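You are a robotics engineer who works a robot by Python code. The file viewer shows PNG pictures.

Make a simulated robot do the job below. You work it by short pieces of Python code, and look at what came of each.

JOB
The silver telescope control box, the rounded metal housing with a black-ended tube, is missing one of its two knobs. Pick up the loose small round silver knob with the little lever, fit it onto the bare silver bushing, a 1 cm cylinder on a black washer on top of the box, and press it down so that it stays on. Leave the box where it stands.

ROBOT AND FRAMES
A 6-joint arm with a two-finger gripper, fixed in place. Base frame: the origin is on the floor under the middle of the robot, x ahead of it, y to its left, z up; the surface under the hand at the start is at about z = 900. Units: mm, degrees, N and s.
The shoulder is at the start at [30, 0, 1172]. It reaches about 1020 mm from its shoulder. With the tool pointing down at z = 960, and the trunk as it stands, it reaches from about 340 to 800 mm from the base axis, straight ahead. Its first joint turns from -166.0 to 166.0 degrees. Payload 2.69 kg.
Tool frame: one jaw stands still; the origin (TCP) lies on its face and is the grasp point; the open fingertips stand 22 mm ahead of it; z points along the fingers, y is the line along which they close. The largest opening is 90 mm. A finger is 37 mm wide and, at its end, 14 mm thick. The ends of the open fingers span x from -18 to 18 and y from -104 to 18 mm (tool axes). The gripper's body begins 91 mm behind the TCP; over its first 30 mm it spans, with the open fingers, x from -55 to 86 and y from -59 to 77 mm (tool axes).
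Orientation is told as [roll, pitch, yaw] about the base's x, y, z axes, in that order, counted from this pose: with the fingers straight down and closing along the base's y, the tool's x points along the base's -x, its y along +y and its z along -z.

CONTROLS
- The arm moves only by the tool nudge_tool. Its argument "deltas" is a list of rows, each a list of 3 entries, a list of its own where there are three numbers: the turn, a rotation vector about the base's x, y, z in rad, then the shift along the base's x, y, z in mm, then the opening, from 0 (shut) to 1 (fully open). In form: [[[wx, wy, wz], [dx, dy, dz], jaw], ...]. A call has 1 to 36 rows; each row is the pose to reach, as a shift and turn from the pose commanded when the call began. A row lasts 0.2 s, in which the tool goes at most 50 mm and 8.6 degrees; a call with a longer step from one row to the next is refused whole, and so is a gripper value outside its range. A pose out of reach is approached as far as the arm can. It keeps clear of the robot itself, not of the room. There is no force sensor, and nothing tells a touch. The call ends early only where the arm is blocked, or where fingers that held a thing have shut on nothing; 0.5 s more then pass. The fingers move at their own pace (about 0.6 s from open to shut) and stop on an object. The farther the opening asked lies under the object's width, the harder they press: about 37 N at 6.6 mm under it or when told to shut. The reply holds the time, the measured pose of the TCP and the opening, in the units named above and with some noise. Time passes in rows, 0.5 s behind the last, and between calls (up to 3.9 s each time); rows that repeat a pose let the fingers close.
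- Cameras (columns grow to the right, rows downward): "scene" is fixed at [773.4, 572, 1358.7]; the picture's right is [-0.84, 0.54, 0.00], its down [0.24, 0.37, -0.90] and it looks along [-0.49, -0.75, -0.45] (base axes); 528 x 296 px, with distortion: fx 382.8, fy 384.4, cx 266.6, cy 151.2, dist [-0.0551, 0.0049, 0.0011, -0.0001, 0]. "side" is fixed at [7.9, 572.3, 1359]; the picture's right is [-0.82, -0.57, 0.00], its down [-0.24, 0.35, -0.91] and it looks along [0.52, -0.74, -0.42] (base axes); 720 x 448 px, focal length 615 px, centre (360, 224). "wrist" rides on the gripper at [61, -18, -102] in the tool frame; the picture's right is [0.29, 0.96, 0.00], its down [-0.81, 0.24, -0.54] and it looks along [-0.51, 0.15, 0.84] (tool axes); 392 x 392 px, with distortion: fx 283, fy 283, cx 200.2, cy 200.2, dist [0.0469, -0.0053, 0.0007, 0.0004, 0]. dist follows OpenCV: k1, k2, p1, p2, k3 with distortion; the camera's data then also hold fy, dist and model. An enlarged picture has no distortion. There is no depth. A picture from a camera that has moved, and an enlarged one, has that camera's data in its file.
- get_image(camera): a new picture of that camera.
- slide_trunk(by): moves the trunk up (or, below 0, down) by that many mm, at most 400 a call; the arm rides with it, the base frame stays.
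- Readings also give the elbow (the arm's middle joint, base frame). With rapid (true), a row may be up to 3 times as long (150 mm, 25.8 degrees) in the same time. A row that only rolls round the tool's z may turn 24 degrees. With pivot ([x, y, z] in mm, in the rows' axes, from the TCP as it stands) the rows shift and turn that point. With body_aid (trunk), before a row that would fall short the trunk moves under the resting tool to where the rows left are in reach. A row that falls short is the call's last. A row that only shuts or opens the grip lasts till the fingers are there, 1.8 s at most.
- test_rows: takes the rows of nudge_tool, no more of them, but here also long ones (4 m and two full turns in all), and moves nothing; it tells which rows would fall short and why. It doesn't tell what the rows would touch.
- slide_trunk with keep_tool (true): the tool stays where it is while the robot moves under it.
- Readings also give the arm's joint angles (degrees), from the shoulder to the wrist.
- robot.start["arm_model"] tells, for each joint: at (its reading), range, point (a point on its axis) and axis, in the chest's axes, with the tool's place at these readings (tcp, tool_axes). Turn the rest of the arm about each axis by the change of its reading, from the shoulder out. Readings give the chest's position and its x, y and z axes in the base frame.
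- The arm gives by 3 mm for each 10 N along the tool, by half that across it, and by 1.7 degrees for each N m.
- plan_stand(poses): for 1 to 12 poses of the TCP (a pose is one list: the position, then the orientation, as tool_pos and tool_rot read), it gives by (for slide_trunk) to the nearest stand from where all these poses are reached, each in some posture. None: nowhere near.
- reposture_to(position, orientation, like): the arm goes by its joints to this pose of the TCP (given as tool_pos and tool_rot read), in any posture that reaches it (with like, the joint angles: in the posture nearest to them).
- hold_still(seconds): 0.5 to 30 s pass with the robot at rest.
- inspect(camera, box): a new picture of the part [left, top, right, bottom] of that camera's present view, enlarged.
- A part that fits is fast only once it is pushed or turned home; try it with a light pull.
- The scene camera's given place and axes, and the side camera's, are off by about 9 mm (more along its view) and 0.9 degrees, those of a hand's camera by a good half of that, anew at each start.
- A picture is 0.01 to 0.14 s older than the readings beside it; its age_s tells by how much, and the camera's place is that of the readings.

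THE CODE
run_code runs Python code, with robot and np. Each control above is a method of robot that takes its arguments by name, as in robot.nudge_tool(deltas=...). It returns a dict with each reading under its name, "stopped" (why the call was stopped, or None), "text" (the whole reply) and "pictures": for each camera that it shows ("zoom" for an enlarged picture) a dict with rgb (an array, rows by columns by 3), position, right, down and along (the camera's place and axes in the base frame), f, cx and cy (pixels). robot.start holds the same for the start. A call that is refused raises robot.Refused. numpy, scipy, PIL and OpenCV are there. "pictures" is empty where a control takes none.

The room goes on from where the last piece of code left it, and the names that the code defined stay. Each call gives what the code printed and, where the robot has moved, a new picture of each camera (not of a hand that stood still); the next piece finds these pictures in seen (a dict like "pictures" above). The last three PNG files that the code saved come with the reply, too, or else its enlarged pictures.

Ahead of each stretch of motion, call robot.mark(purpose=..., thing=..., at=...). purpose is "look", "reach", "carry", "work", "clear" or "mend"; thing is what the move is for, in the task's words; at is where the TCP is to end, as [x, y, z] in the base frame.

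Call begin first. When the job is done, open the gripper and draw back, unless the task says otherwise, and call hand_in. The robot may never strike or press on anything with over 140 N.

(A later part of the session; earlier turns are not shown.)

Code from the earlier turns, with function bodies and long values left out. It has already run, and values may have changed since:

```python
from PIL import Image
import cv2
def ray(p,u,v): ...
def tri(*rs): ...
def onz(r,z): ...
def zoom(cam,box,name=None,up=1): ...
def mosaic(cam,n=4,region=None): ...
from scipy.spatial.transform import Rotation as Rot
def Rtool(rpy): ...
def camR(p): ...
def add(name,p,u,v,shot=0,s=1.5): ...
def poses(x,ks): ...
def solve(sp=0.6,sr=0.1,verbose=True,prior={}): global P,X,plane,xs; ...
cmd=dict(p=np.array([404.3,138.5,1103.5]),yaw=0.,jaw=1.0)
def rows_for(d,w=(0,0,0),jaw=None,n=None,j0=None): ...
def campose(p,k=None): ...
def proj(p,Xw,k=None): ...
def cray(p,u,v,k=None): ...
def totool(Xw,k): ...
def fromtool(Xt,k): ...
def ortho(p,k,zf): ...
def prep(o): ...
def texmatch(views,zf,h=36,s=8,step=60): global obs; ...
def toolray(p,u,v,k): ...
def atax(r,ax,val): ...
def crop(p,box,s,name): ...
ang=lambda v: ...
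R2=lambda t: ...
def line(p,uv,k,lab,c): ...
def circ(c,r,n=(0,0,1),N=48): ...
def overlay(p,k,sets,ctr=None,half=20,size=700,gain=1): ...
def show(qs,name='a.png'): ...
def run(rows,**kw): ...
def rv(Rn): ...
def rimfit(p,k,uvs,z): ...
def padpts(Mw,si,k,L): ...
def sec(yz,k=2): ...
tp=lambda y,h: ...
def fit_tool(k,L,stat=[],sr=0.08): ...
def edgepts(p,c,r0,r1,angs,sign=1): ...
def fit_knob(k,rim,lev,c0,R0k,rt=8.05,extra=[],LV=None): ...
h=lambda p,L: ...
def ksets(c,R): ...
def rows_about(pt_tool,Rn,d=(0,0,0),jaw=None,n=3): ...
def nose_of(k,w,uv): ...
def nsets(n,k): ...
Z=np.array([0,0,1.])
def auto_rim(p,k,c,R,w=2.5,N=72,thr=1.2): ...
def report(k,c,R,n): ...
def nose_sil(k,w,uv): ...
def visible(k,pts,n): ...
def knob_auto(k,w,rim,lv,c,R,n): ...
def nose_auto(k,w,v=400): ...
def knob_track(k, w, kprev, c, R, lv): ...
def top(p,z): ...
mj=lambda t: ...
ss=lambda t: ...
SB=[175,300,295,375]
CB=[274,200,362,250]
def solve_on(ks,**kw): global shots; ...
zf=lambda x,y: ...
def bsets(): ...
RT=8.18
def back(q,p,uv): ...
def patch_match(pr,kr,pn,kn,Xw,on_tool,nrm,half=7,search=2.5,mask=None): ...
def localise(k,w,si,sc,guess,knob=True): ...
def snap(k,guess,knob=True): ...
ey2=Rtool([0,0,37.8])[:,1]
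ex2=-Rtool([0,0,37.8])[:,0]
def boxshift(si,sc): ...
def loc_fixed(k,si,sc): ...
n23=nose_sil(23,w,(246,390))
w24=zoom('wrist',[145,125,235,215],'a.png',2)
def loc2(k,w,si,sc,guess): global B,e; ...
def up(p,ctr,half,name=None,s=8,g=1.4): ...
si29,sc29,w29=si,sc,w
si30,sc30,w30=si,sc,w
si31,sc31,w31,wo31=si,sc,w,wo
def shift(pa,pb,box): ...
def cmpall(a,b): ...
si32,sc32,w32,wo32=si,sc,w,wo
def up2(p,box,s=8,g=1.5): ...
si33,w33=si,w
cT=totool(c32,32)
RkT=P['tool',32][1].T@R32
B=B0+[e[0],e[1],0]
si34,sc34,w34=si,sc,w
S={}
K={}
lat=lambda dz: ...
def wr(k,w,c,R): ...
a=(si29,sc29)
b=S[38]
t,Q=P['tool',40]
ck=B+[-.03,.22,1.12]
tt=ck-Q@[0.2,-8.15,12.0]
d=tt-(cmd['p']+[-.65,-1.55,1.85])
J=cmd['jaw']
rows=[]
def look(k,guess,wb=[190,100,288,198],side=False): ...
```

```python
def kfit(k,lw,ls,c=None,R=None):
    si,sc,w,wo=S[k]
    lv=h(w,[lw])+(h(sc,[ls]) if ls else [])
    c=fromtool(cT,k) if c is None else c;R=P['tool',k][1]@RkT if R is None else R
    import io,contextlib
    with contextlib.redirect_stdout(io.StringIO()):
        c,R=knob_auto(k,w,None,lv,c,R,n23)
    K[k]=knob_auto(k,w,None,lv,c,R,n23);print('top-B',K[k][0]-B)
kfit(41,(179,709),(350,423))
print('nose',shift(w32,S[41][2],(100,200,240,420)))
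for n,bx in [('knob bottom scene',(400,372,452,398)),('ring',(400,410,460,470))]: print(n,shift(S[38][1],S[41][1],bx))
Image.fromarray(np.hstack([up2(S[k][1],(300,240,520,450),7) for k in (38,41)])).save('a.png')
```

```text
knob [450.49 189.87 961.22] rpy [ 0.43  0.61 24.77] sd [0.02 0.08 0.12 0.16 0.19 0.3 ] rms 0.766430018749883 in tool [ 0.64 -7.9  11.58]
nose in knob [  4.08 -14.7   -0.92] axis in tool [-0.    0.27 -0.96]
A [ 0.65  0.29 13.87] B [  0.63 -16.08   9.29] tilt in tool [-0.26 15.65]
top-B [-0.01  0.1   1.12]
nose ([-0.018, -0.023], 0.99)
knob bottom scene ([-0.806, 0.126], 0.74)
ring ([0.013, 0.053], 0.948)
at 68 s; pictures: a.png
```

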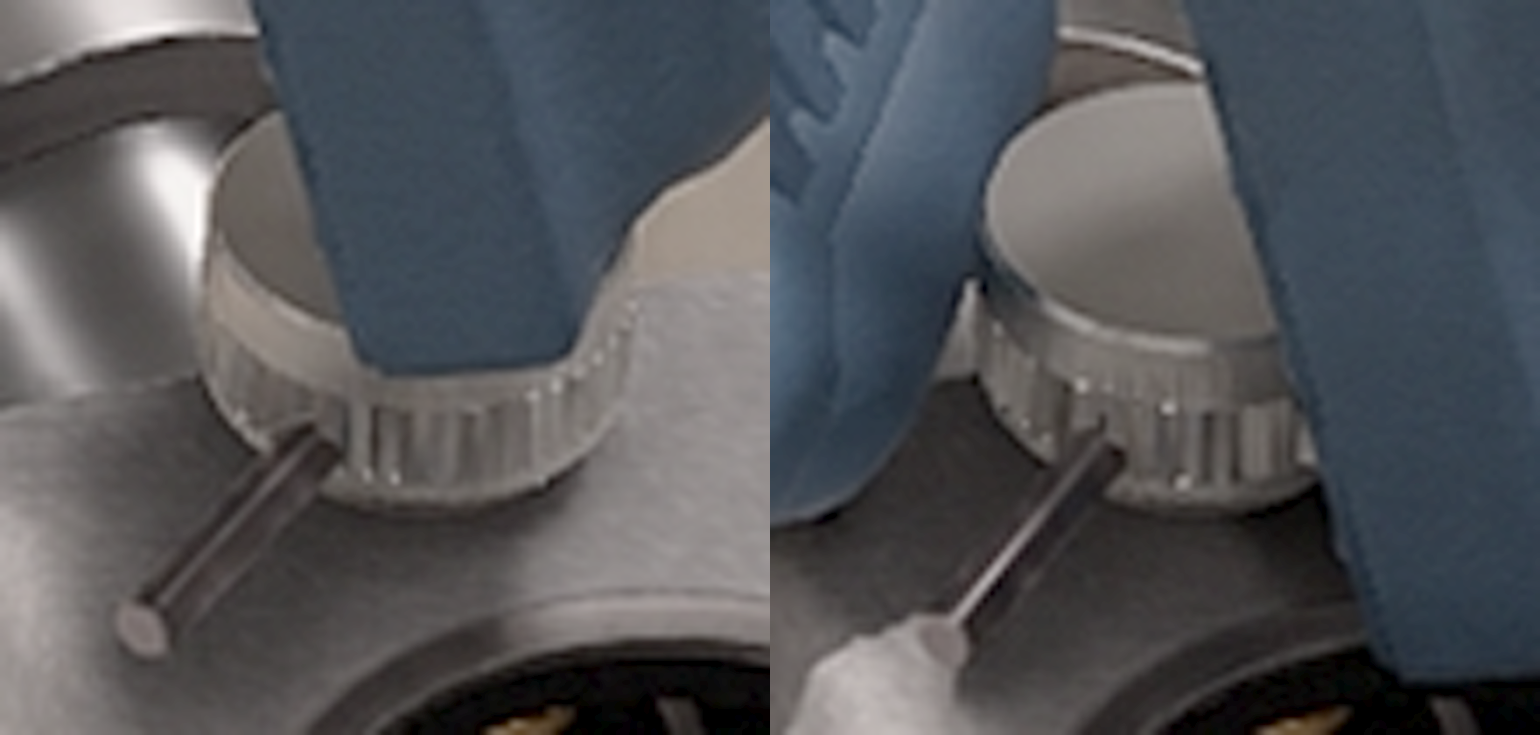

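```python
robot.mark(purpose='work',thing='small round silver knob (light check pull)',at=(cmd['p']+.5*Z).round(1).tolist())
r=run(rows_for([0.04,-0.04,0.5],n=2))
look(42,P['tool',41][0]+.2*Z)
print(P['tool',42][0]-P['tool',41][0])
cmpall(S[41][:3],S[42][:3]);print('nose',shift(S[41][2],S[42][2],(100,200,240,420)))
Image.fromarray(np.hstack([up2(S[k][1],(300,240,520,450),7) for k in (41,42)])).save('a.png')
```

```text
t: 68.5
tool_pos: [448.7, 193.6, 974.3]
tool_rot: [16.2, 0.2, 37.9]
opening: 15.6
joint angles: [-17.1, 31.0, 0.0, 116.4, 23.4, 41.0, -39.8]
elbow: [264.6, 70.6, 1499.1]
joints allow a turn about the tool's z of: [210.0, -130.0]
trunk travel left (down, up): [-240.0, 300.0]
chest position: [3.0, 1.1, 1172.4]
chest axes: [[1.0, 0.0, -0.0029], [0.0, 1.0, -0.0008], [0.0029, 0.0008, 1.0]]
stopped None cmd [448.73 195.1  973.67] [16.4   0.   37.85] 14.329999999999998
shot 42 tcp by cam [448.98 193.97 974.64] [16.27  0.27 37.85]
box dx dy yaw dz [-0.86 -1.66 -0.81  0.02] [('k2', np.float32(0.74), [0.2, -0.4]), ('k2', np.float32(0.84), [0.0, -0.1]), ('lev2', np.float32(0.94), [-0.6, 0.2]), ('lev2', np.float32(0.76), [-3.2, -3.2]), ('L1', np.float32(0.97), [-0.3, 0.1]), ('L4', np.float32(0.98), [0.3, 0.1]), ('hole', np.float32(0.76), [-0.2, 0.4]), ('hole', np.float32(0.73), [0.0, -0.0]), ('tube', np.float32(0.98), [0.2, -0.1]), ('tube', np.float32(0.4), [-0.2, -3.6])]
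tool 42 [448.98 193.97 974.64] [0. 0. 0. 0. 0. 0.] rms 0.0
tool 42 [448.32 193.78 974.66] [-0.67 -0.19  0.02 -0.    0.   -0.  ] rms 0.332149120445632
tool 42 [448.32 193.78 974.67] [-0.67 -0.18  0.03 -0.    0.   -0.  ] rms 0.350039852465982
ncc [0.98 0.99 0.99 0.94] offset to cmd [-0.41 -1.31  1.  ]
TOOL [448.32 193.78 974.67] B [450.43 189.79 960.09] tip [-5.79  8.57 -6.62]
[-0.05  0.05  0.14]
knob/scene ([0.057, -0.154], 0.977)
lever/scene ([-0.023, -0.079], 0.986)
finger/scene ([-0.018, -0.057], 0.997)
finger/side ([-0.002, -0.047], 0.998)
knob2/scene ([0.062, 0.014], 0.987)
knob2/side ([-0.006, 0.054], 0.989)
tube/side ([0.02, 0.028], 1.0)
knob/wrist ([-0.057, -0.032], 0.995)
lever/wrist ([-0.054, -0.02], 0.994)
nose ([-0.062, -0.037], 0.988)
at 68 s; pictures: scene, wrist, side, b.png, c.png, a.png
```

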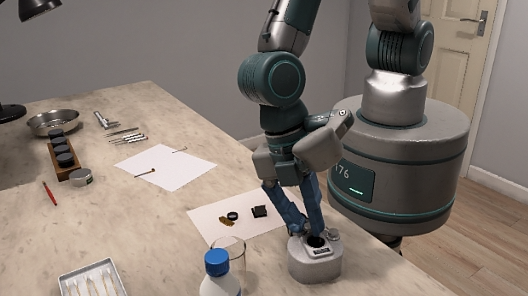

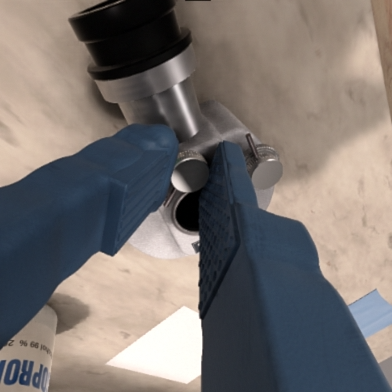

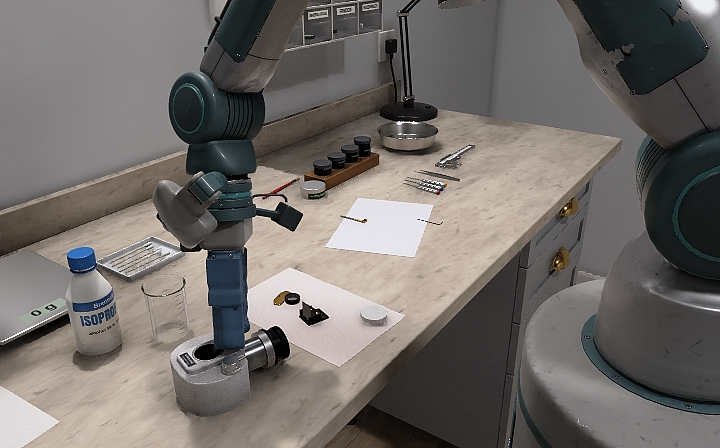

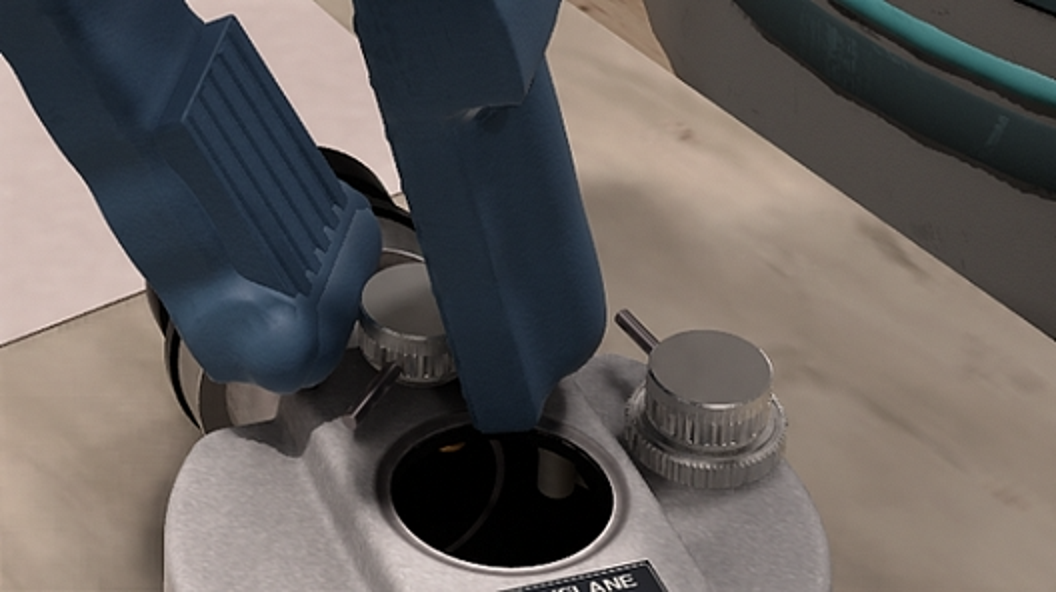

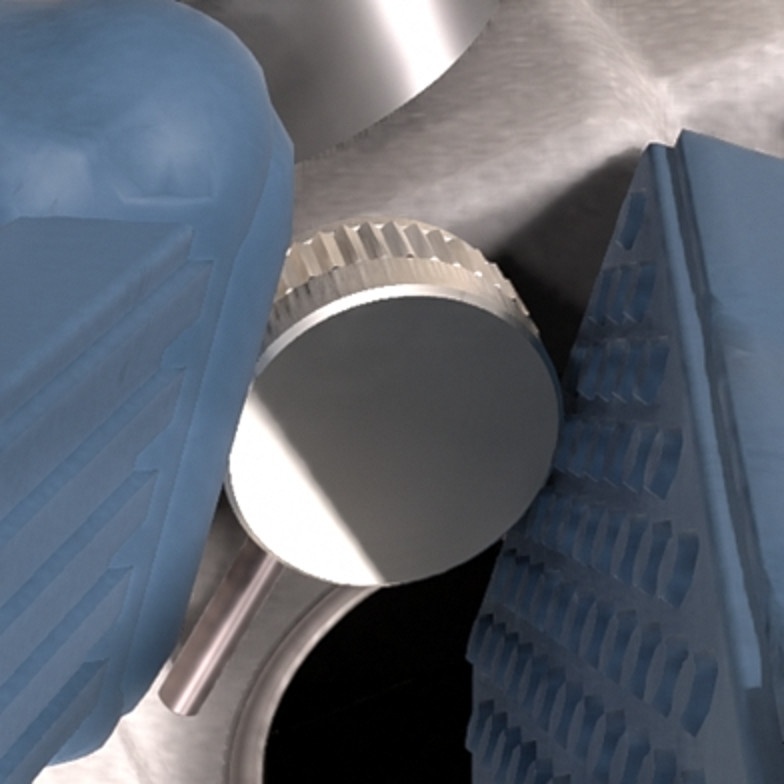

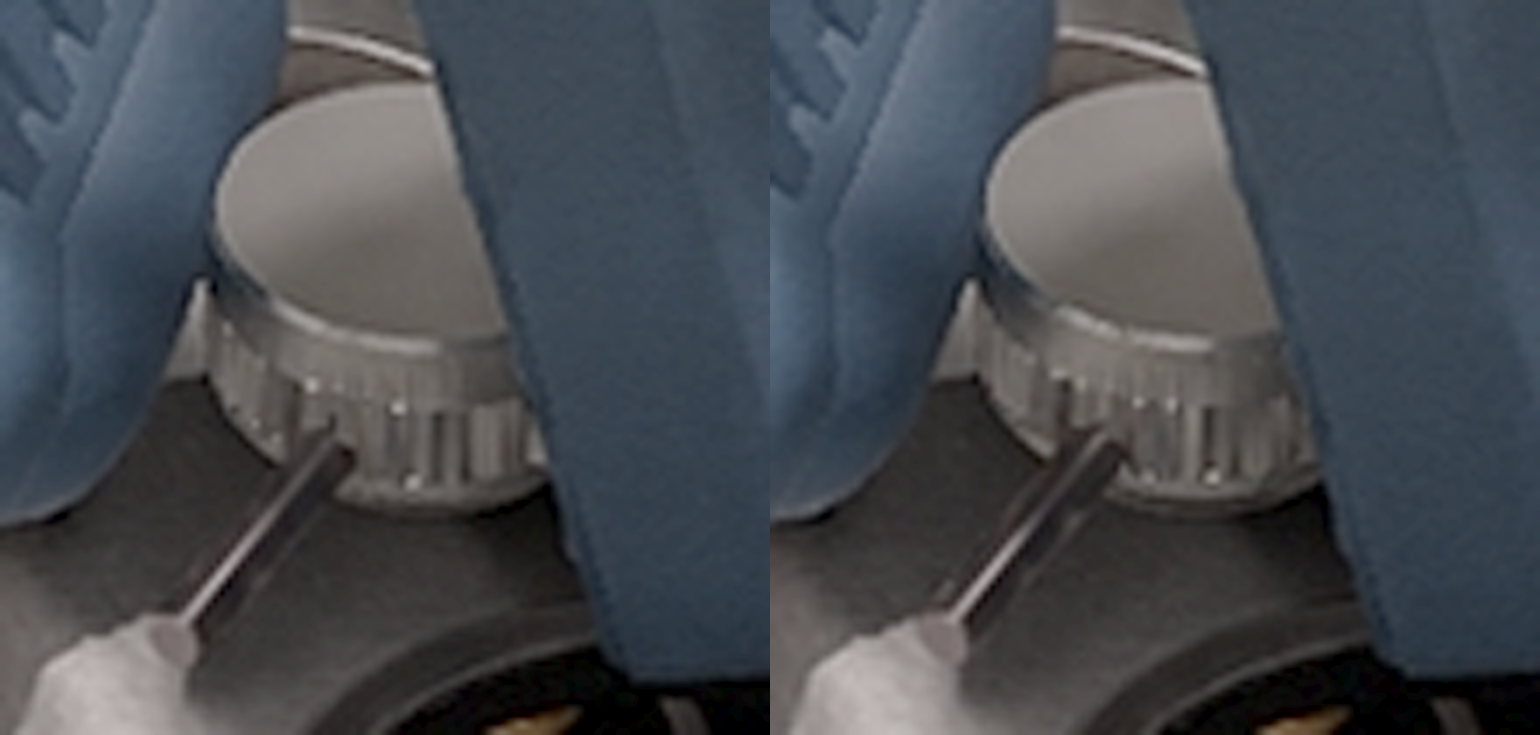

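```python
robot.mark(purpose='work',thing='small round silver knob (light check pull)',at=(cmd['p']+.45*Z).round(1).tolist())
r=run(rows_for([0.04,-0.04,0.45],n=2))
look(43,P['tool',42][0]+.2*Z)
print(P['tool',43][0]-P['tool',42][0])
cmpall(S[42][:3],S[43][:3]);print('nose',shift(S[42][2],S[43][2],(100,200,240,420)))
Image.fromarray(np.hstack([up2(S[k][1],(300,240,500,450),6) for k in (41,42,43)])).save('a.png')
```

```text
t: 69.3
tool_pos: [448.3, 194.2, 975.0]
tool_rot: [16.2, 0.2, 37.9]
opening: 15.3
joint angles: [-17.1, 30.9, 0.0, 116.4, 23.4, 41.0, -39.7]
elbow: [259.9, 69.4, 1498.3]
joints allow a turn about the tool's z of: [210.0, -130.0]
trunk travel left (down, up): [-240.0, 300.0]
chest position: [2.9, 1.0, 1172.4]
chest axes: [[1.0, 0.0, -0.0028], [0.0, 1.0, -0.0008], [0.0028, 0.0008, 1.0]]
stopped None cmd [448.77 195.06 974.12] [16.4   0.   37.85] 14.329999999999998
shot 43 tcp by cam [449.37 194.38 976.04] [16.3   0.19 37.84]
box dx dy yaw dz [-0.58 -1.62 -0.61  0.02] [('k2', np.float32(0.74), [0.2, -0.4]), ('k2', np.float32(0.86), [0.2, 0.1]), ('lev2', np.float32(0.95), [-0.6, 0.0]), ('lev2', np.float32(0.7), [0.0, -0.2]), ('L1', np.float32(0.97), [-0.1, 0.3]), ('L4', np.float32(0.98), [0.2, -0.0]), ('hole', np.float32(0.77), [-0.2, 0.2]), ('hole', np.float32(0.76), [-0.1, 0.1]), ('tube', np.float32(0.98), [0.1, -0.1]), ('tube', np.float32(0.55), [-0.1, -1.9])]
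tool 43 [449.37 194.38 976.04] [0. 0. 0. 0. 0. 0.] rms 0.0
tool 43 [448.41 194.06 975.48] [-0.96 -0.32 -0.57 -0.    0.    0.  ] rms 0.5817038997234457
tool 43 [448.41 194.06 975.48] [-0.96 -0.32 -0.56 -0.    0.    0.  ] rms 0.5709869624658342
ncc [0.98 0.99 0.99 0.92] offset to cmd [-0.36 -1.    1.36]
TOOL [448.41 194.06 975.48] B [450.7  189.83 960.09] tip [-5.97  8.83 -5.81]
[0.09 0.27 0.81]
knob/scene ([0.082, -0.133], 0.95)
lever/scene ([-0.062, -0.13], 0.95)
finger/scene ([-0.114, -0.051], 0.988)
finger/side ([-0.296, -0.382], 0.96)
knob2/scene ([-0.105, 0.067], 0.983)
knob2/side ([-0.082, -0.089], 0.974)
tube/side ([-0.265, -0.119], 0.999)
knob/wrist ([0.064, -0.017], 0.943)
lever/wrist ([-0.236, -0.069], 0.963)
nose ([0.163, 0.095], 0.981)
at 69 s; pictures: scene, wrist, side, b.png, c.png, a.png
```

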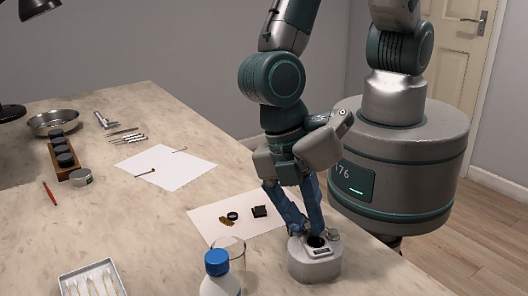

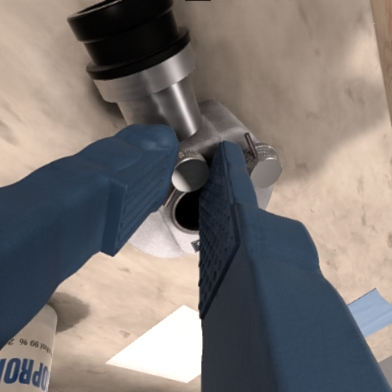

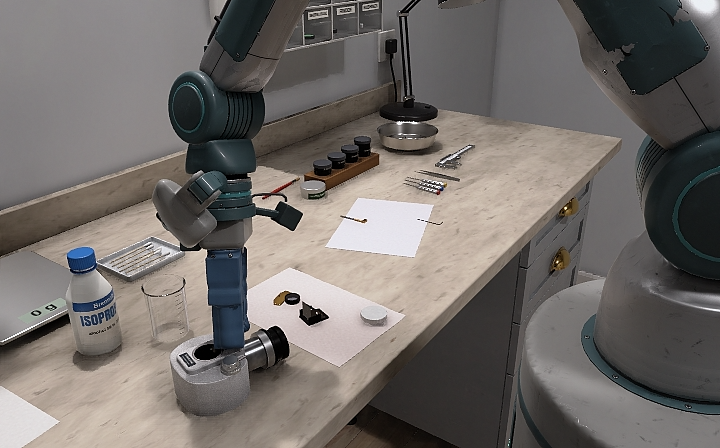

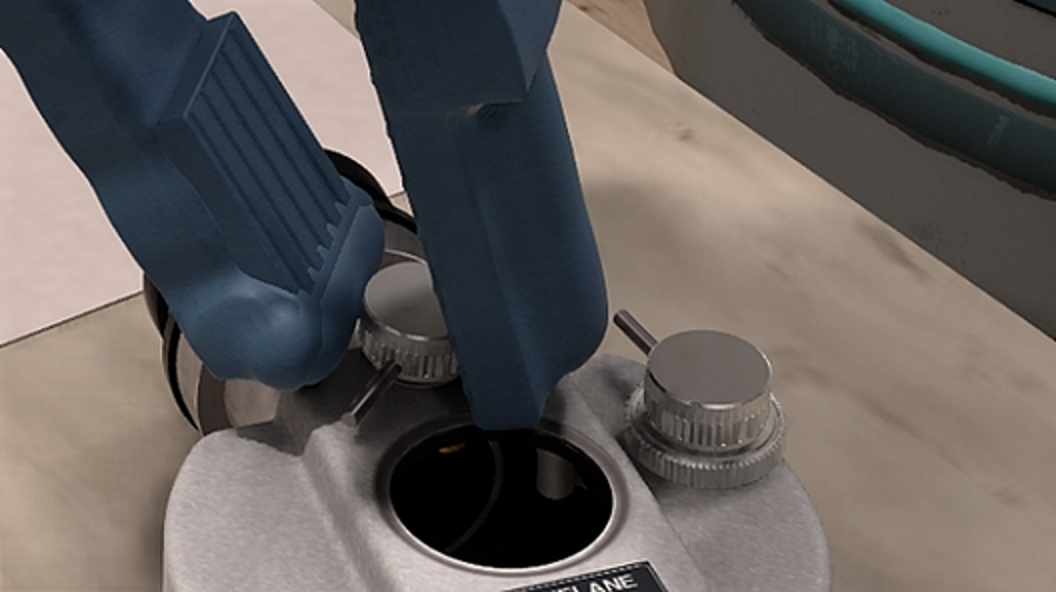

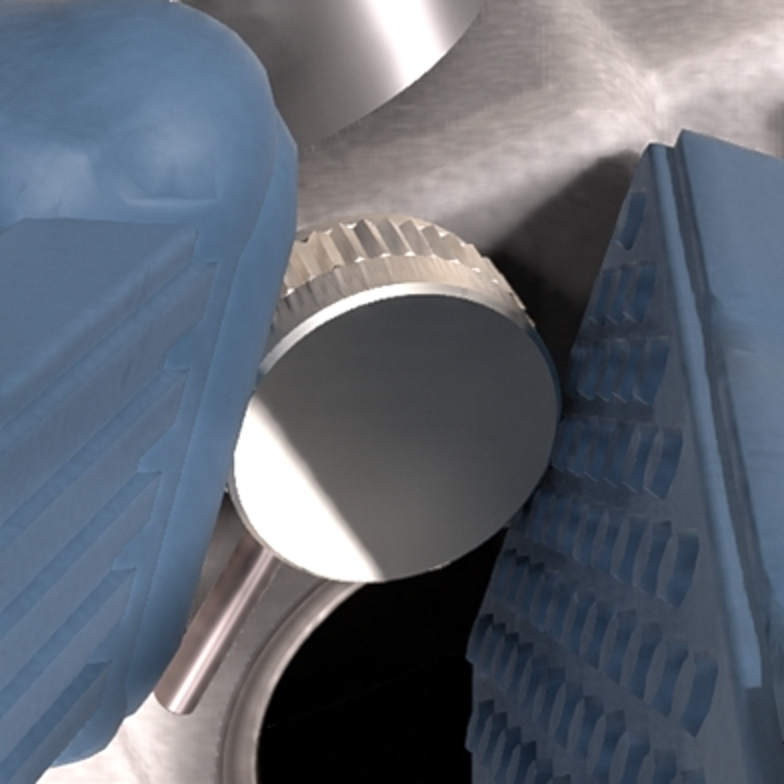

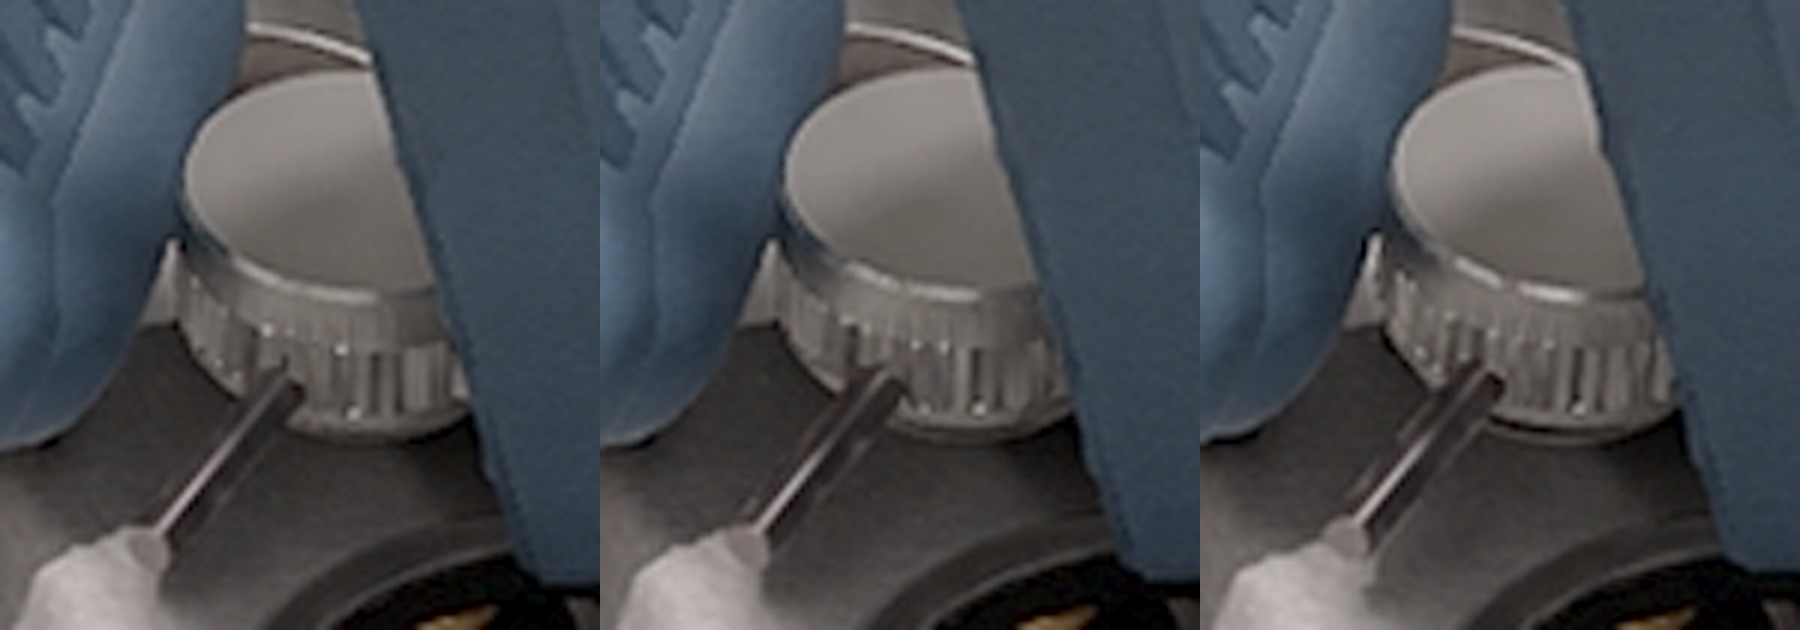

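```python
kfit(42,(178,709),(350,422),*K[41])
kfit(43,(173,707),(350,421),K[42][0]+.5*Z,K[42][1])
# finger rise by blue-mask edge in the side picture
def blue(p):
    f=p['rgb'].astype(np.float32);return cv2.GaussianBlur(np.clip((f[...,2]-f[...,0])/(f.mean(2)+10),0,.4),(0,0),1)
def shiftb(pa,pb,box):
    l,t_,r_,b=[x//2 for x in box];M=np.array([[1,0,l],[0,1,t_]],np.float32)
    cc,M=cv2.findTransformECC(blue(pa)[t_:b,l:r_],blue(pb),M,cv2.MOTION_TRANSLATION,(3,200,1e-6),None,1)
    return M[:,2]-[l,t_]
def d3(a,b,items,fn):
    A=[];y=[]
    for i,bx,Xw in items:
        uv=fn(a[i],b[i],bx);Jm=np.array([proj(a[i],Xw+e_,41)-proj(a[i],Xw,41) for e_ in np.eye(3)]).T;A+=list(Jm);y+=list(uv)
    x=np.linalg.lstsq(np.array(A),np.array(y),rcond=None)[0];return x,np.array(A)@x-y
it=[(0,(420,400,880,640),B+10*ey2),(0,(360,20,470,140),B+45*Z),(1,(400,250,640,470),B+10*ey2)]
S[31]=(si31,sc31,w31);S[32]=(si32,sc32,w32);S[30]=(si30,sc30,w30)
for a,b in [(30,31),(31,32),(35,36),(36,37),(41,42),(42,43)]: print(a,b,*d3(S[a],S[b],it,shiftb))
```

```text
knob [450.45 189.89 961.33] rpy [ 0.49  0.5  24.73] sd [0.02 0.08 0.12 0.16 0.19 0.3 ] rms 0.5193728824345039 in tool [ 0.64 -7.95 11.59]
nose in knob [  4.08 -14.65  -0.91] axis in tool [-0.    0.27 -0.96]
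A [ 0.65  0.23 13.89] B [  0.64 -16.13   9.29] tilt in tool [-0.1  15.68]
top-B [-0.25  0.06  1.23]
knob [450.48 190.23 961.46] rpy [ 0.75 -1.54 23.8 ] sd [0.02 0.08 0.12 0.18 0.21 0.31] rms 1.6929427592565263 in tool [ 0.67 -8.06 12.26]
nose in knob [  4.34 -14.65  -0.32] axis in tool [ 0.03  0.27 -0.96]
A [ 0.59  0.11 14.59] B [  0.74 -16.24   9.93] tilt in tool [ 1.87 15.93]
top-B [-0.23  0.4   1.36]
30 31 [-0.47 -0.12 -0.53] [-0.17  0.12  0.21 -0.19  0.04  0.12]
31 32 [0.16 0.22 1.3 ] [-0.21  0.03  0.19 -0.01 -0.02 -0.03]
35 36 [-0.01 -0.03 -0.73] [ 0.06  0.11 -0.07 -0.06 -0.04 -0.06]
36 37 [-0.96 -0.19  0.59] [-0.05 -0.1   0.03  0.11 -0.   -0.03]
41 42 [-0.06  0.03  0.15] [-0.01 -0.09  0.03  0.02  0.05  0.09]
42 43 [0.09 0.33 0.81] [-0.06  0.07 -0.03  0.1  -0.12 -0.27]
at 69 s; pictures: none, as the robot has not moved
```

```python
w=S[43][2]
rim=h(w,[(410,294),(360,300),(315,322),(272,362),(245,410),(235,470),(257,532),(305,570),(370,582),(440,570),(498,532),(538,478),(555,418),(538,352),(490,310)])
lv=h(w,[(173,707)])+h(S[43][1],[(350,421)])
c,R=fit_knob(43,rim,lv,K[42][0],K[42][1],rt=RT)
pts=visible(43,auto_rim(w,43,c,R),n23)
for it_ in range(3):
    res=[]
    for p,uv in pts:
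        o,d=cray(p,*uv,43);x=o+d*((c-o)@R[:,2])/(d@R[:,2]);res.append(np.linalg.norm(x-c)-RT)
    res=np.array(res);print(np.round(res,2))
    good=[q for q,e_ in zip(pts,res) if abs(e_)<(0.2 if it_==0 else 0.1)]
    c,R=fit_knob(43,good,lv,c,R,rt=RT)
report(43,c,R,n23);print(c-B);K[43]=(c,R)
show([overlay(S[k][i],k,ksets(*K[k]),K[41][0],14,450,1.3) for i in (1,2) for k in (41,43)],'a.png')
for a,b in [(41,42),(42,43),(41,43)]:
    print(a,b,[(n,shift(S[a][1],S[b][1],bx)) for n,bx in [('far rim',(378,258,420,285)),('near rim',(385,322,440,348)),('bottom',(404,370,450,392)),('ring',(400,410,460,470))]])
Image.fromarray(np.hstack([up2(S[k][1],(340,250,480,410),7,1.8) for k in (38,41,43,32)])).save('b.png')
```

```text
knob [450.63 190.83 960.89] rpy [-1.12 -1.41 23.71] sd [0.04 0.13 0.2  0.3  0.3  0.34] rms 1.108630429580598 in tool [ 0.18 -7.85 12.91]
[ 0.13  0.08  0.08  0.05  0.03  0.01 -0.01 -0.04 -0.06 -0.1  -0.09 -0.14
 -0.17 -0.19 -0.18 -0.23 -0.21 -0.22 -0.22 -0.2  -0.19 -0.19 -0.02 -0.03
 -0.   -0.   -0.02 -0.    0.01 -0.01 -0.01 -0.01  0.01 -0.01  0.04  0.06
  0.02 -0.04 -0.01  0.   -0.07 -0.09 -0.09 -0.23 -0.06 -0.09 -0.08 -0.05
 -0.04 -0.11 -0.05  0.01  0.02  0.06  0.17  0.06  0.06  0.1   0.07  0.1
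  0.13  0.13  0.15  0.13  0.13]
knob [450.45 190.39 961.7 ] rpy [-2.85 -0.36 24.48] sd [0.02 0.08 0.12 0.18 0.18 0.31] rms 0.546506190986909 in tool [ 0.59 -7.85 12.07]
[ 0.02 -0.01  0.01 -0.    0.    0.    0.01  0.    0.01 -0.01  0.02  0.
 -0.01 -0.02  0.   -0.03 -0.   -0.01 -0.01  0.    0.01 -0.    0.03  0.01
  0.02  0.01 -0.02 -0.01 -0.01 -0.03 -0.03 -0.03 -0.   -0.02  0.05  0.07
  0.05 -0.    0.03  0.05 -0.02 -0.02 -0.02 -0.16  0.01 -0.02 -0.02  0.
  0.01 -0.08 -0.03  0.01  0.01  0.03  0.12 -0.01 -0.02 -0.   -0.04 -0.02
  0.01  0.    0.02  0.    0.01]
knob [450.45 190.4  961.68] rpy [-2.92 -0.41 24.49] sd [0.02 0.08 0.12 0.16 0.17 0.31] rms 0.44828617194670656 in tool [ 0.58 -7.85 12.09]
[ 0.02 -0.01  0.01 -0.   -0.    0.    0.01  0.    0.01 -0.01  0.02  0.
 -0.01 -0.02  0.01 -0.03  0.   -0.   -0.    0.01  0.01  0.01  0.04  0.01
  0.02  0.01 -0.02 -0.01 -0.01 -0.03 -0.03 -0.03 -0.   -0.02  0.05  0.07
  0.04 -0.    0.03  0.05 -0.02 -0.02 -0.02 -0.16  0.01 -0.02 -0.01  0.01
  0.01 -0.07 -0.02  0.02  0.02  0.03  0.13 -0.   -0.01  0.01 -0.03 -0.01
  0.01  0.01  0.02  0.01  0.01]
knob [450.45 190.4  961.68] rpy [-2.92 -0.41 24.49] sd [0.02 0.08 0.12 0.16 0.17 0.31] rms 0.4482857118285377 in tool [ 0.58 -7.85 12.09]
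nose in knob [  4.12 -14.82  -1.41] axis in tool [-0.    0.33 -0.94]
A [ 0.58  0.18 14.89] B [  0.57 -15.87   9.29] tilt in tool [-0.08 19.23]
[-0.25  0.57  1.59]
41 42 [('far rim', ([-0.083, -0.112], 0.996)), ('near rim', ([0.055, -0.127], 0.982)), ('bottom', ([0.02, -0.143], 0.985)), ('ring', ([0.086, -0.022], 0.998))]
42 43 [('far rim', ([-0.328, -0.049], 0.984)), ('near rim', ([0.616, 0.007], 0.924)), ('bottom', ([0.233, -0.021], 0.962)), ('ring', ([-0.165, 0.153], 0.995))]
41 43 [('far rim', ([-0.417, -0.153], 0.975)), ('near rim', ([0.677, -0.126], 0.954)), ('bottom', ([0.265, -0.168], 0.948)), ('ring', ([-0.089, 0.146], 0.994))]
at 69 s; pictures: a.png, b.png
```

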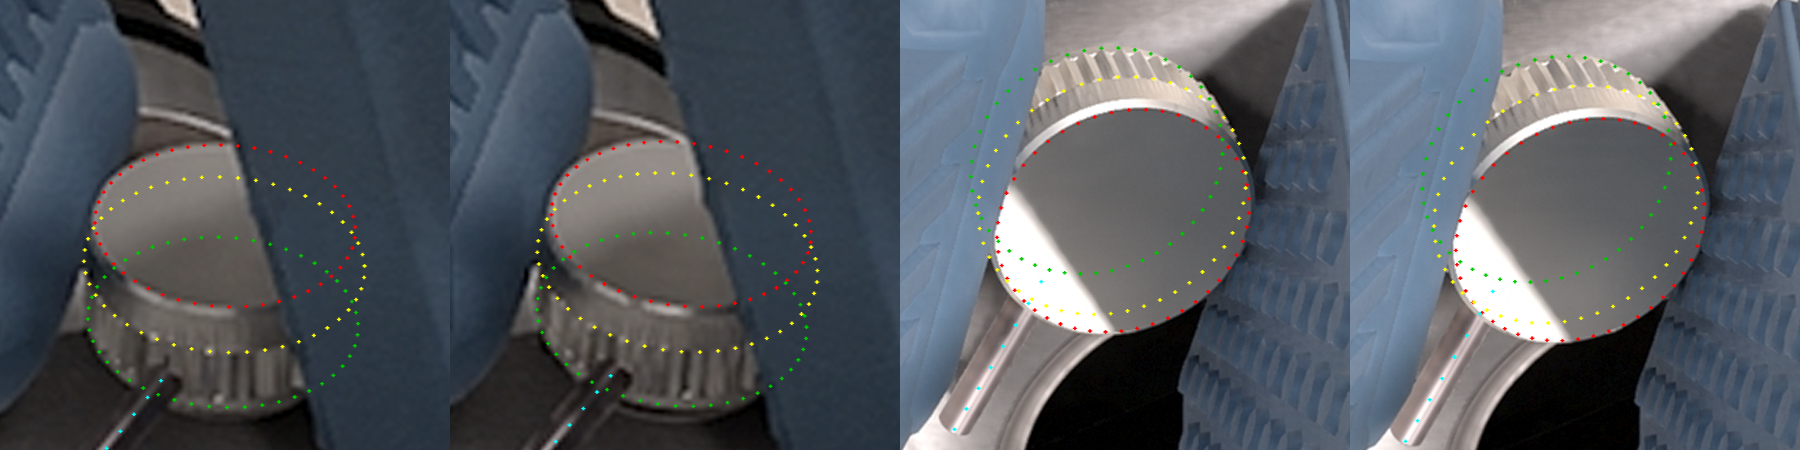

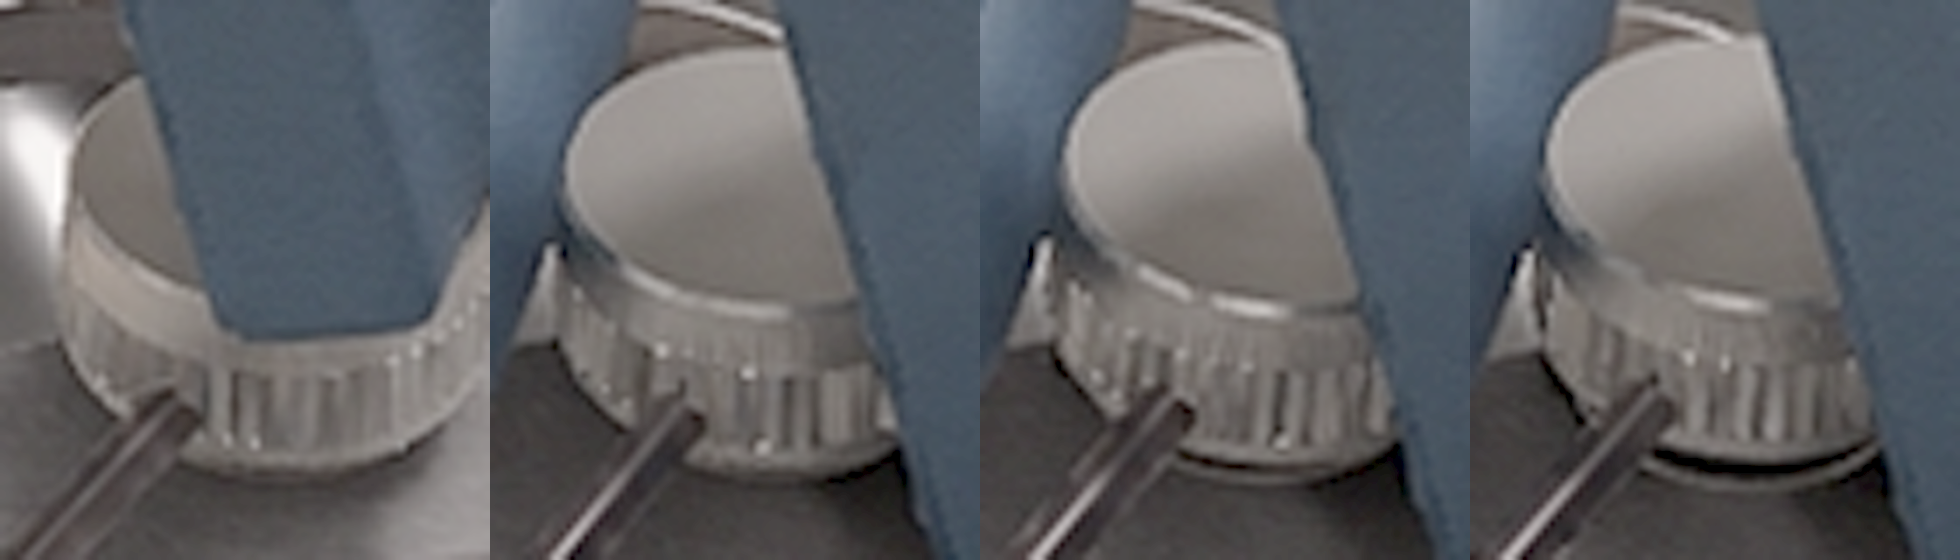

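```python
cT=totool(K[43][0],43);RkT=P['tool',43][1].T@K[43][1];botT=cT-7.6*RkT[:,2];midT=(cT+botT)/2
Rn=Rtool([19.0,0.0,37.85])
rows=rows_about(midT,Rn,[0.05,-0.15,2.8],None,4)
robot.mark(purpose='mend',thing='small round silver knob',at=(cmd['p']+rows[-1][1]).round(1).tolist())
r=run(rows)
look(44,cmd['p']+[-.5,-1.3,1.4])
def kfit2(k,lw,ls,c=None,R=None):
    import io,contextlib
    si,sc,w,wo=S[k];lv=h(w,[lw])+(h(sc,[ls]) if ls else [])
    c=fromtool(cT,k) if c is None else c;R=P['tool',k][1]@RkT if R is None else R
    with contextlib.redirect_stdout(io.StringIO()):
        for thr in (.3,.15,.08):
            good=[]
            for p,uv in visible(k,auto_rim(w,k,c,R),n23):
                o,d=cray(p,*uv,k);x=o+d*((c-o)@R[:,2])/(d@R[:,2])
                if abs(np.linalg.norm(x-c)-RT)<thr: good.append((p,uv))
            c,R=fit_knob(k,good,lv,c,R,rt=RT)
    K[k]=fit_knob(k,good,lv,c,R,rt=RT);report(k,*K[k],n23);print(len(good),'top-B',K[k][0]-B)
print(shift(S[43][2],S[44][2],(300,230,480,330)),shift(S[43][2],S[44][2],(170,620,240,725)))
kfit2(44,(173,707),None)
```

```text
t: 70.3
tool_pos: [448.4, 193.0, 978.5]
tool_rot: [18.7, 0.1, 37.9]
opening: 15.3
joint angles: [-15.8, 31.2, 0.0, 115.8, 25.7, 43.1, -42.6]
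elbow: [263.8, 67.8, 1495.4]
joints allow a turn about the tool's z of: [210.0, -130.0]
trunk travel left (down, up): [-240.0, 300.0]
chest position: [2.9, 1.0, 1172.4]
chest axes: [[1.0, 0.0, -0.0028], [0.0, 1.0, -0.0008], [0.0028, 0.0008, 1.0]]
stopped None cmd [449.31 194.27 977.1 ] [19.    0.   37.85] 14.329999999999998
shot 44 tcp by cam [449.39 192.14 980.05] [18.71  0.11 37.92]
box dx dy yaw dz [-0.83 -1.63 -0.78  0.07] [('k2', np.float32(0.8), [0.0, -0.1]), ('k2', np.float32(0.85), [0.1, -0.1]), ('lev2', np.float32(0.93), [-0.8, 0.2]), ('lev2', np.float32(0.9), [-0.7, -1.0]), ('L1', np.float32(0.97), [-0.2, 0.2]), ('L4', np.float32(0.98), [0.3, -0.0]), ('hole', np.float32(0.82), [-0.1, 0.2]), ('hole', np.float32(0.8), [0.1, -0.1]), ('tube', np.float32(0.99), [0.2, -0.1]), ('tube', np.float32(0.52), [-0.2, -1.6])]
tool 44 [449.39 192.14 980.05] [0. 0. 0. 0. 0. 0.] rms 0.0
tool 44 [448.9  192.86 978.65] [-0.49  0.72 -1.39 -0.    0.    0.  ] rms 0.6794462858455782
tool 44 [448.9  192.84 978.68] [-0.49  0.7  -1.37 -0.    0.    0.  ] rms 0.6742894781242605
ncc [0.99 0.99 0.99 0.94] offset to cmd [-0.41 -1.43  1.58]
TOOL [448.9  192.84 978.68] B [450.45 189.82 960.09] tip [-5.75  8.34 -2.35]
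([-0.004, 0.054], 0.957) ([-0.364, 0.84], 0.816)
knob [450.55 189.7  964.78] rpy [-1.05 -0.16 24.28] sd [0.02 0.09 0.13 0.16 0.17 0.33] rms 0.4954386769056578 in tool [ 0.6  -7.77 12.04]
nose in knob [  4.22 -14.84  -1.62] axis in tool [ 0.    0.34 -0.94]
A [ 0.6   0.23 14.92] B [  0.6  -15.77   9.17] tilt in tool [ 0.02 19.77]
63 top-B [ 0.09 -0.12  4.68]
at 70 s; pictures: scene, wrist, side, b.png, c.png
```

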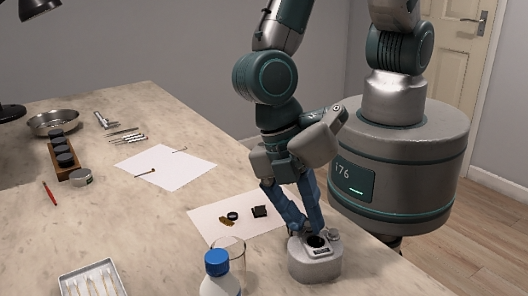

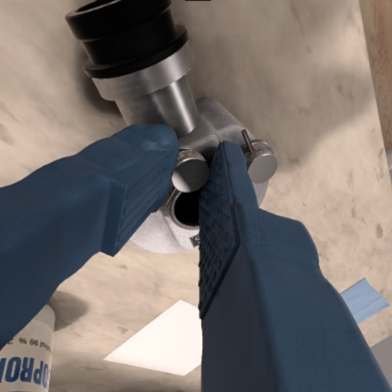

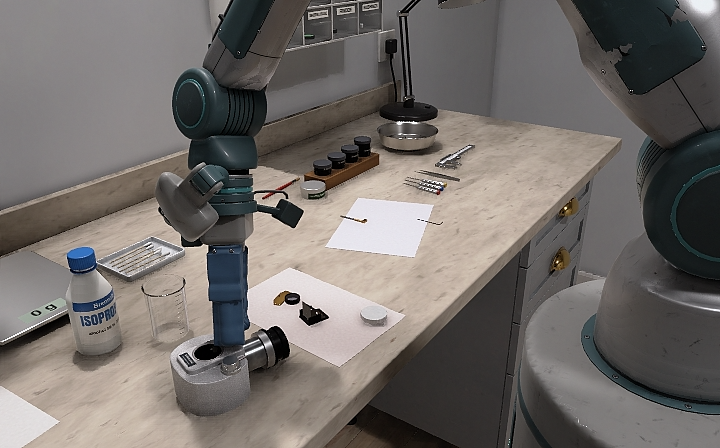

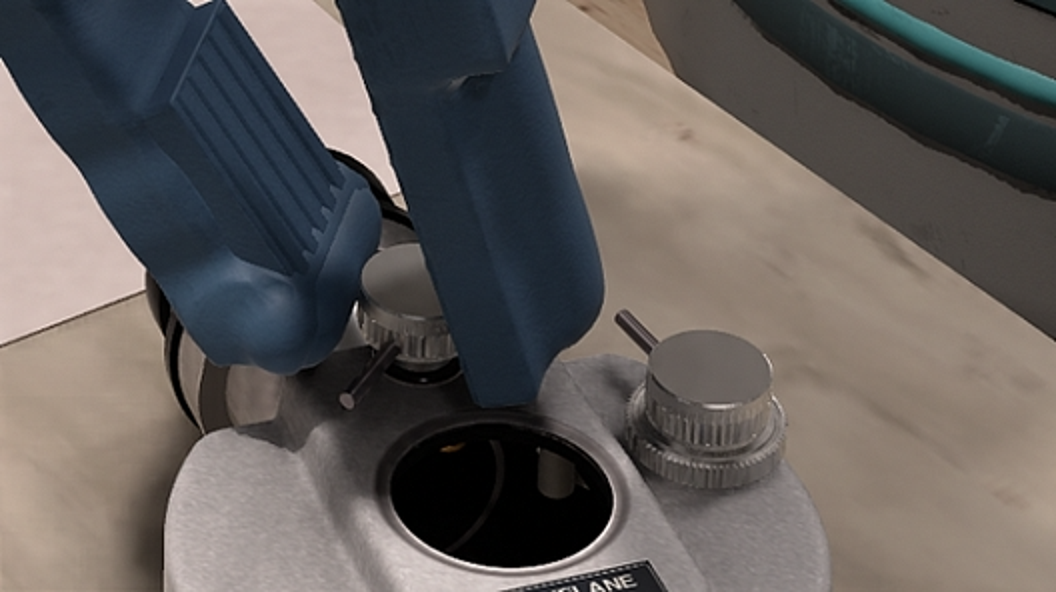

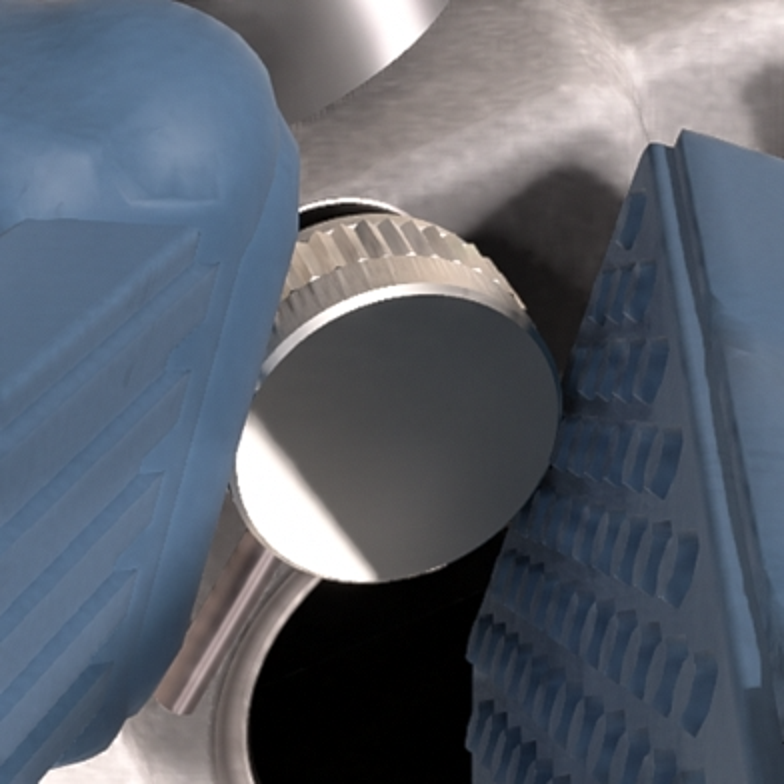

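```python
cT=totool(K[44][0],44);RkT=P['tool',44][1].T@K[44][1];botT=cT-7.6*RkT[:,2]
Bc=B+[-.03,.22,0]
bot_now=fromtool(botT,44)+(np.array([-.55,-1.45,1.6])-(P['tool',44][0]-cmd['p']))
d=Bc+2.5*Z-bot_now;print(d)
Rn=Rtool([19.8,0.0,37.85]);wv=rv(Rn);a=cmd['R']@botT;J=cmd['jaw'];rows=[]
for z,s in [(2.5,0),(9,0),(18,.15),(24.5,.4),(26,.65),(22.5,.85),(15,1),(8.3,1),(d[2],1)]:
    w_=wv*s;rows.append([w_.tolist(),(np.array([d[0]*s,d[1]*s,z])+a-Rot.from_rotvec(w_).apply(a)).tolist(),J])
robot.mark(purpose='mend',thing='small round silver knob',at=(cmd['p']+rows[-1][1]).round(1).tolist())
r=run(rows)
look(45,cmd['p']+[-.55,-1.45,1.6])
kfit2(45,(173,707),None)
print('bottom-Bc',K[45][0]-7.6*K[45][1][:,2]-B-[-.03,.22,0], fromtool(botT,45)-B-[-.03,.22,0])
```

```text
[-0.06  0.48  5.39]
t: 72.3
tool_pos: [449.7, 192.5, 983.3]
tool_rot: [19.8, 0.1, 38.0]
opening: 15.3
joint angles: [-15.5, 30.9, 0.0, 115.4, 26.4, 44.5, -43.2]
elbow: [264.9, 61.8, 1498.6]
joints allow a turn about the tool's z of: [210.0, -130.0]
trunk travel left (down, up): [-240.0, 300.0]
chest position: [3.1, 1.0, 1172.4]
chest axes: [[1.0, 0.0, -0.003], [0.0, 1.0, -0.0008], [0.003, 0.0008, 1.0]]
stopped None cmd [449.43 194.52 982.54] [19.8   0.   37.85] 14.329999999999998
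shot 45 tcp by cam [450.24 193.   982.93] [19.74  0.04 37.96]
box dx dy yaw dz [-0.77 -1.84 -0.6   0.03] [('k2', np.float32(0.85), [0.2, -0.1]), ('k2', np.float32(0.85), [0.2, 0.1]), ('lev2', np.float32(0.96), [-0.4, -0.0]), ('lev2', np.float32(0.98), [0.0, -0.2]), ('L1', np.float32(0.97), [-0.1, 0.3]), ('L4', np.float32(0.98), [0.1, -0.0]), ('hole', np.float32(0.84), [-0.0, 0.2]), ('hole', np.float32(0.85), [-0.3, -0.1]), ('tube', np.float32(0.99), [0.1, -0.1]), ('tube', np.float32(0.7), [-0.0, -0.0])]
tool 45 [450.24 193.   982.93] [0. 0. 0. 0. 0. 0.] rms 0.0
tool 45 [449.47 193.1  984.29] [-0.77  0.1   1.36 -0.    0.01  0.  ] rms 0.7182071769515032
tool 45 [449.48 193.1  984.27] [-0.76  0.1   1.34 -0.    0.01  0.  ] rms 0.7168602629513554
ncc [0.99 1.   1.   0.9 ] offset to cmd [ 0.05 -1.41  1.73]
TOOL [449.48 193.1  984.27] B [450.51 189.61 960.09] tip [-5.43  9.12  3.37]
knob [451.01 190.22 970.24] rpy [ 0.06  0.03 24.27] sd [0.02 0.11 0.15 0.19 0.18 0.34] rms 0.4637142373845976 in tool [ 0.56 -7.76 12.12]
nose in knob [  4.2  -14.88  -1.53] axis in tool [ 0.    0.34 -0.94]
A [ 0.55  0.25 14.98] B [  0.56 -15.76   9.26] tilt in tool [ 0.03 19.68]
50 top-B [ 0.5   0.61 10.15]
bottom-Bc [0.53 0.4  2.55] [0.52 0.33 2.62]
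at 72 s; pictures: scene, wrist, side, b.png, c.png
```

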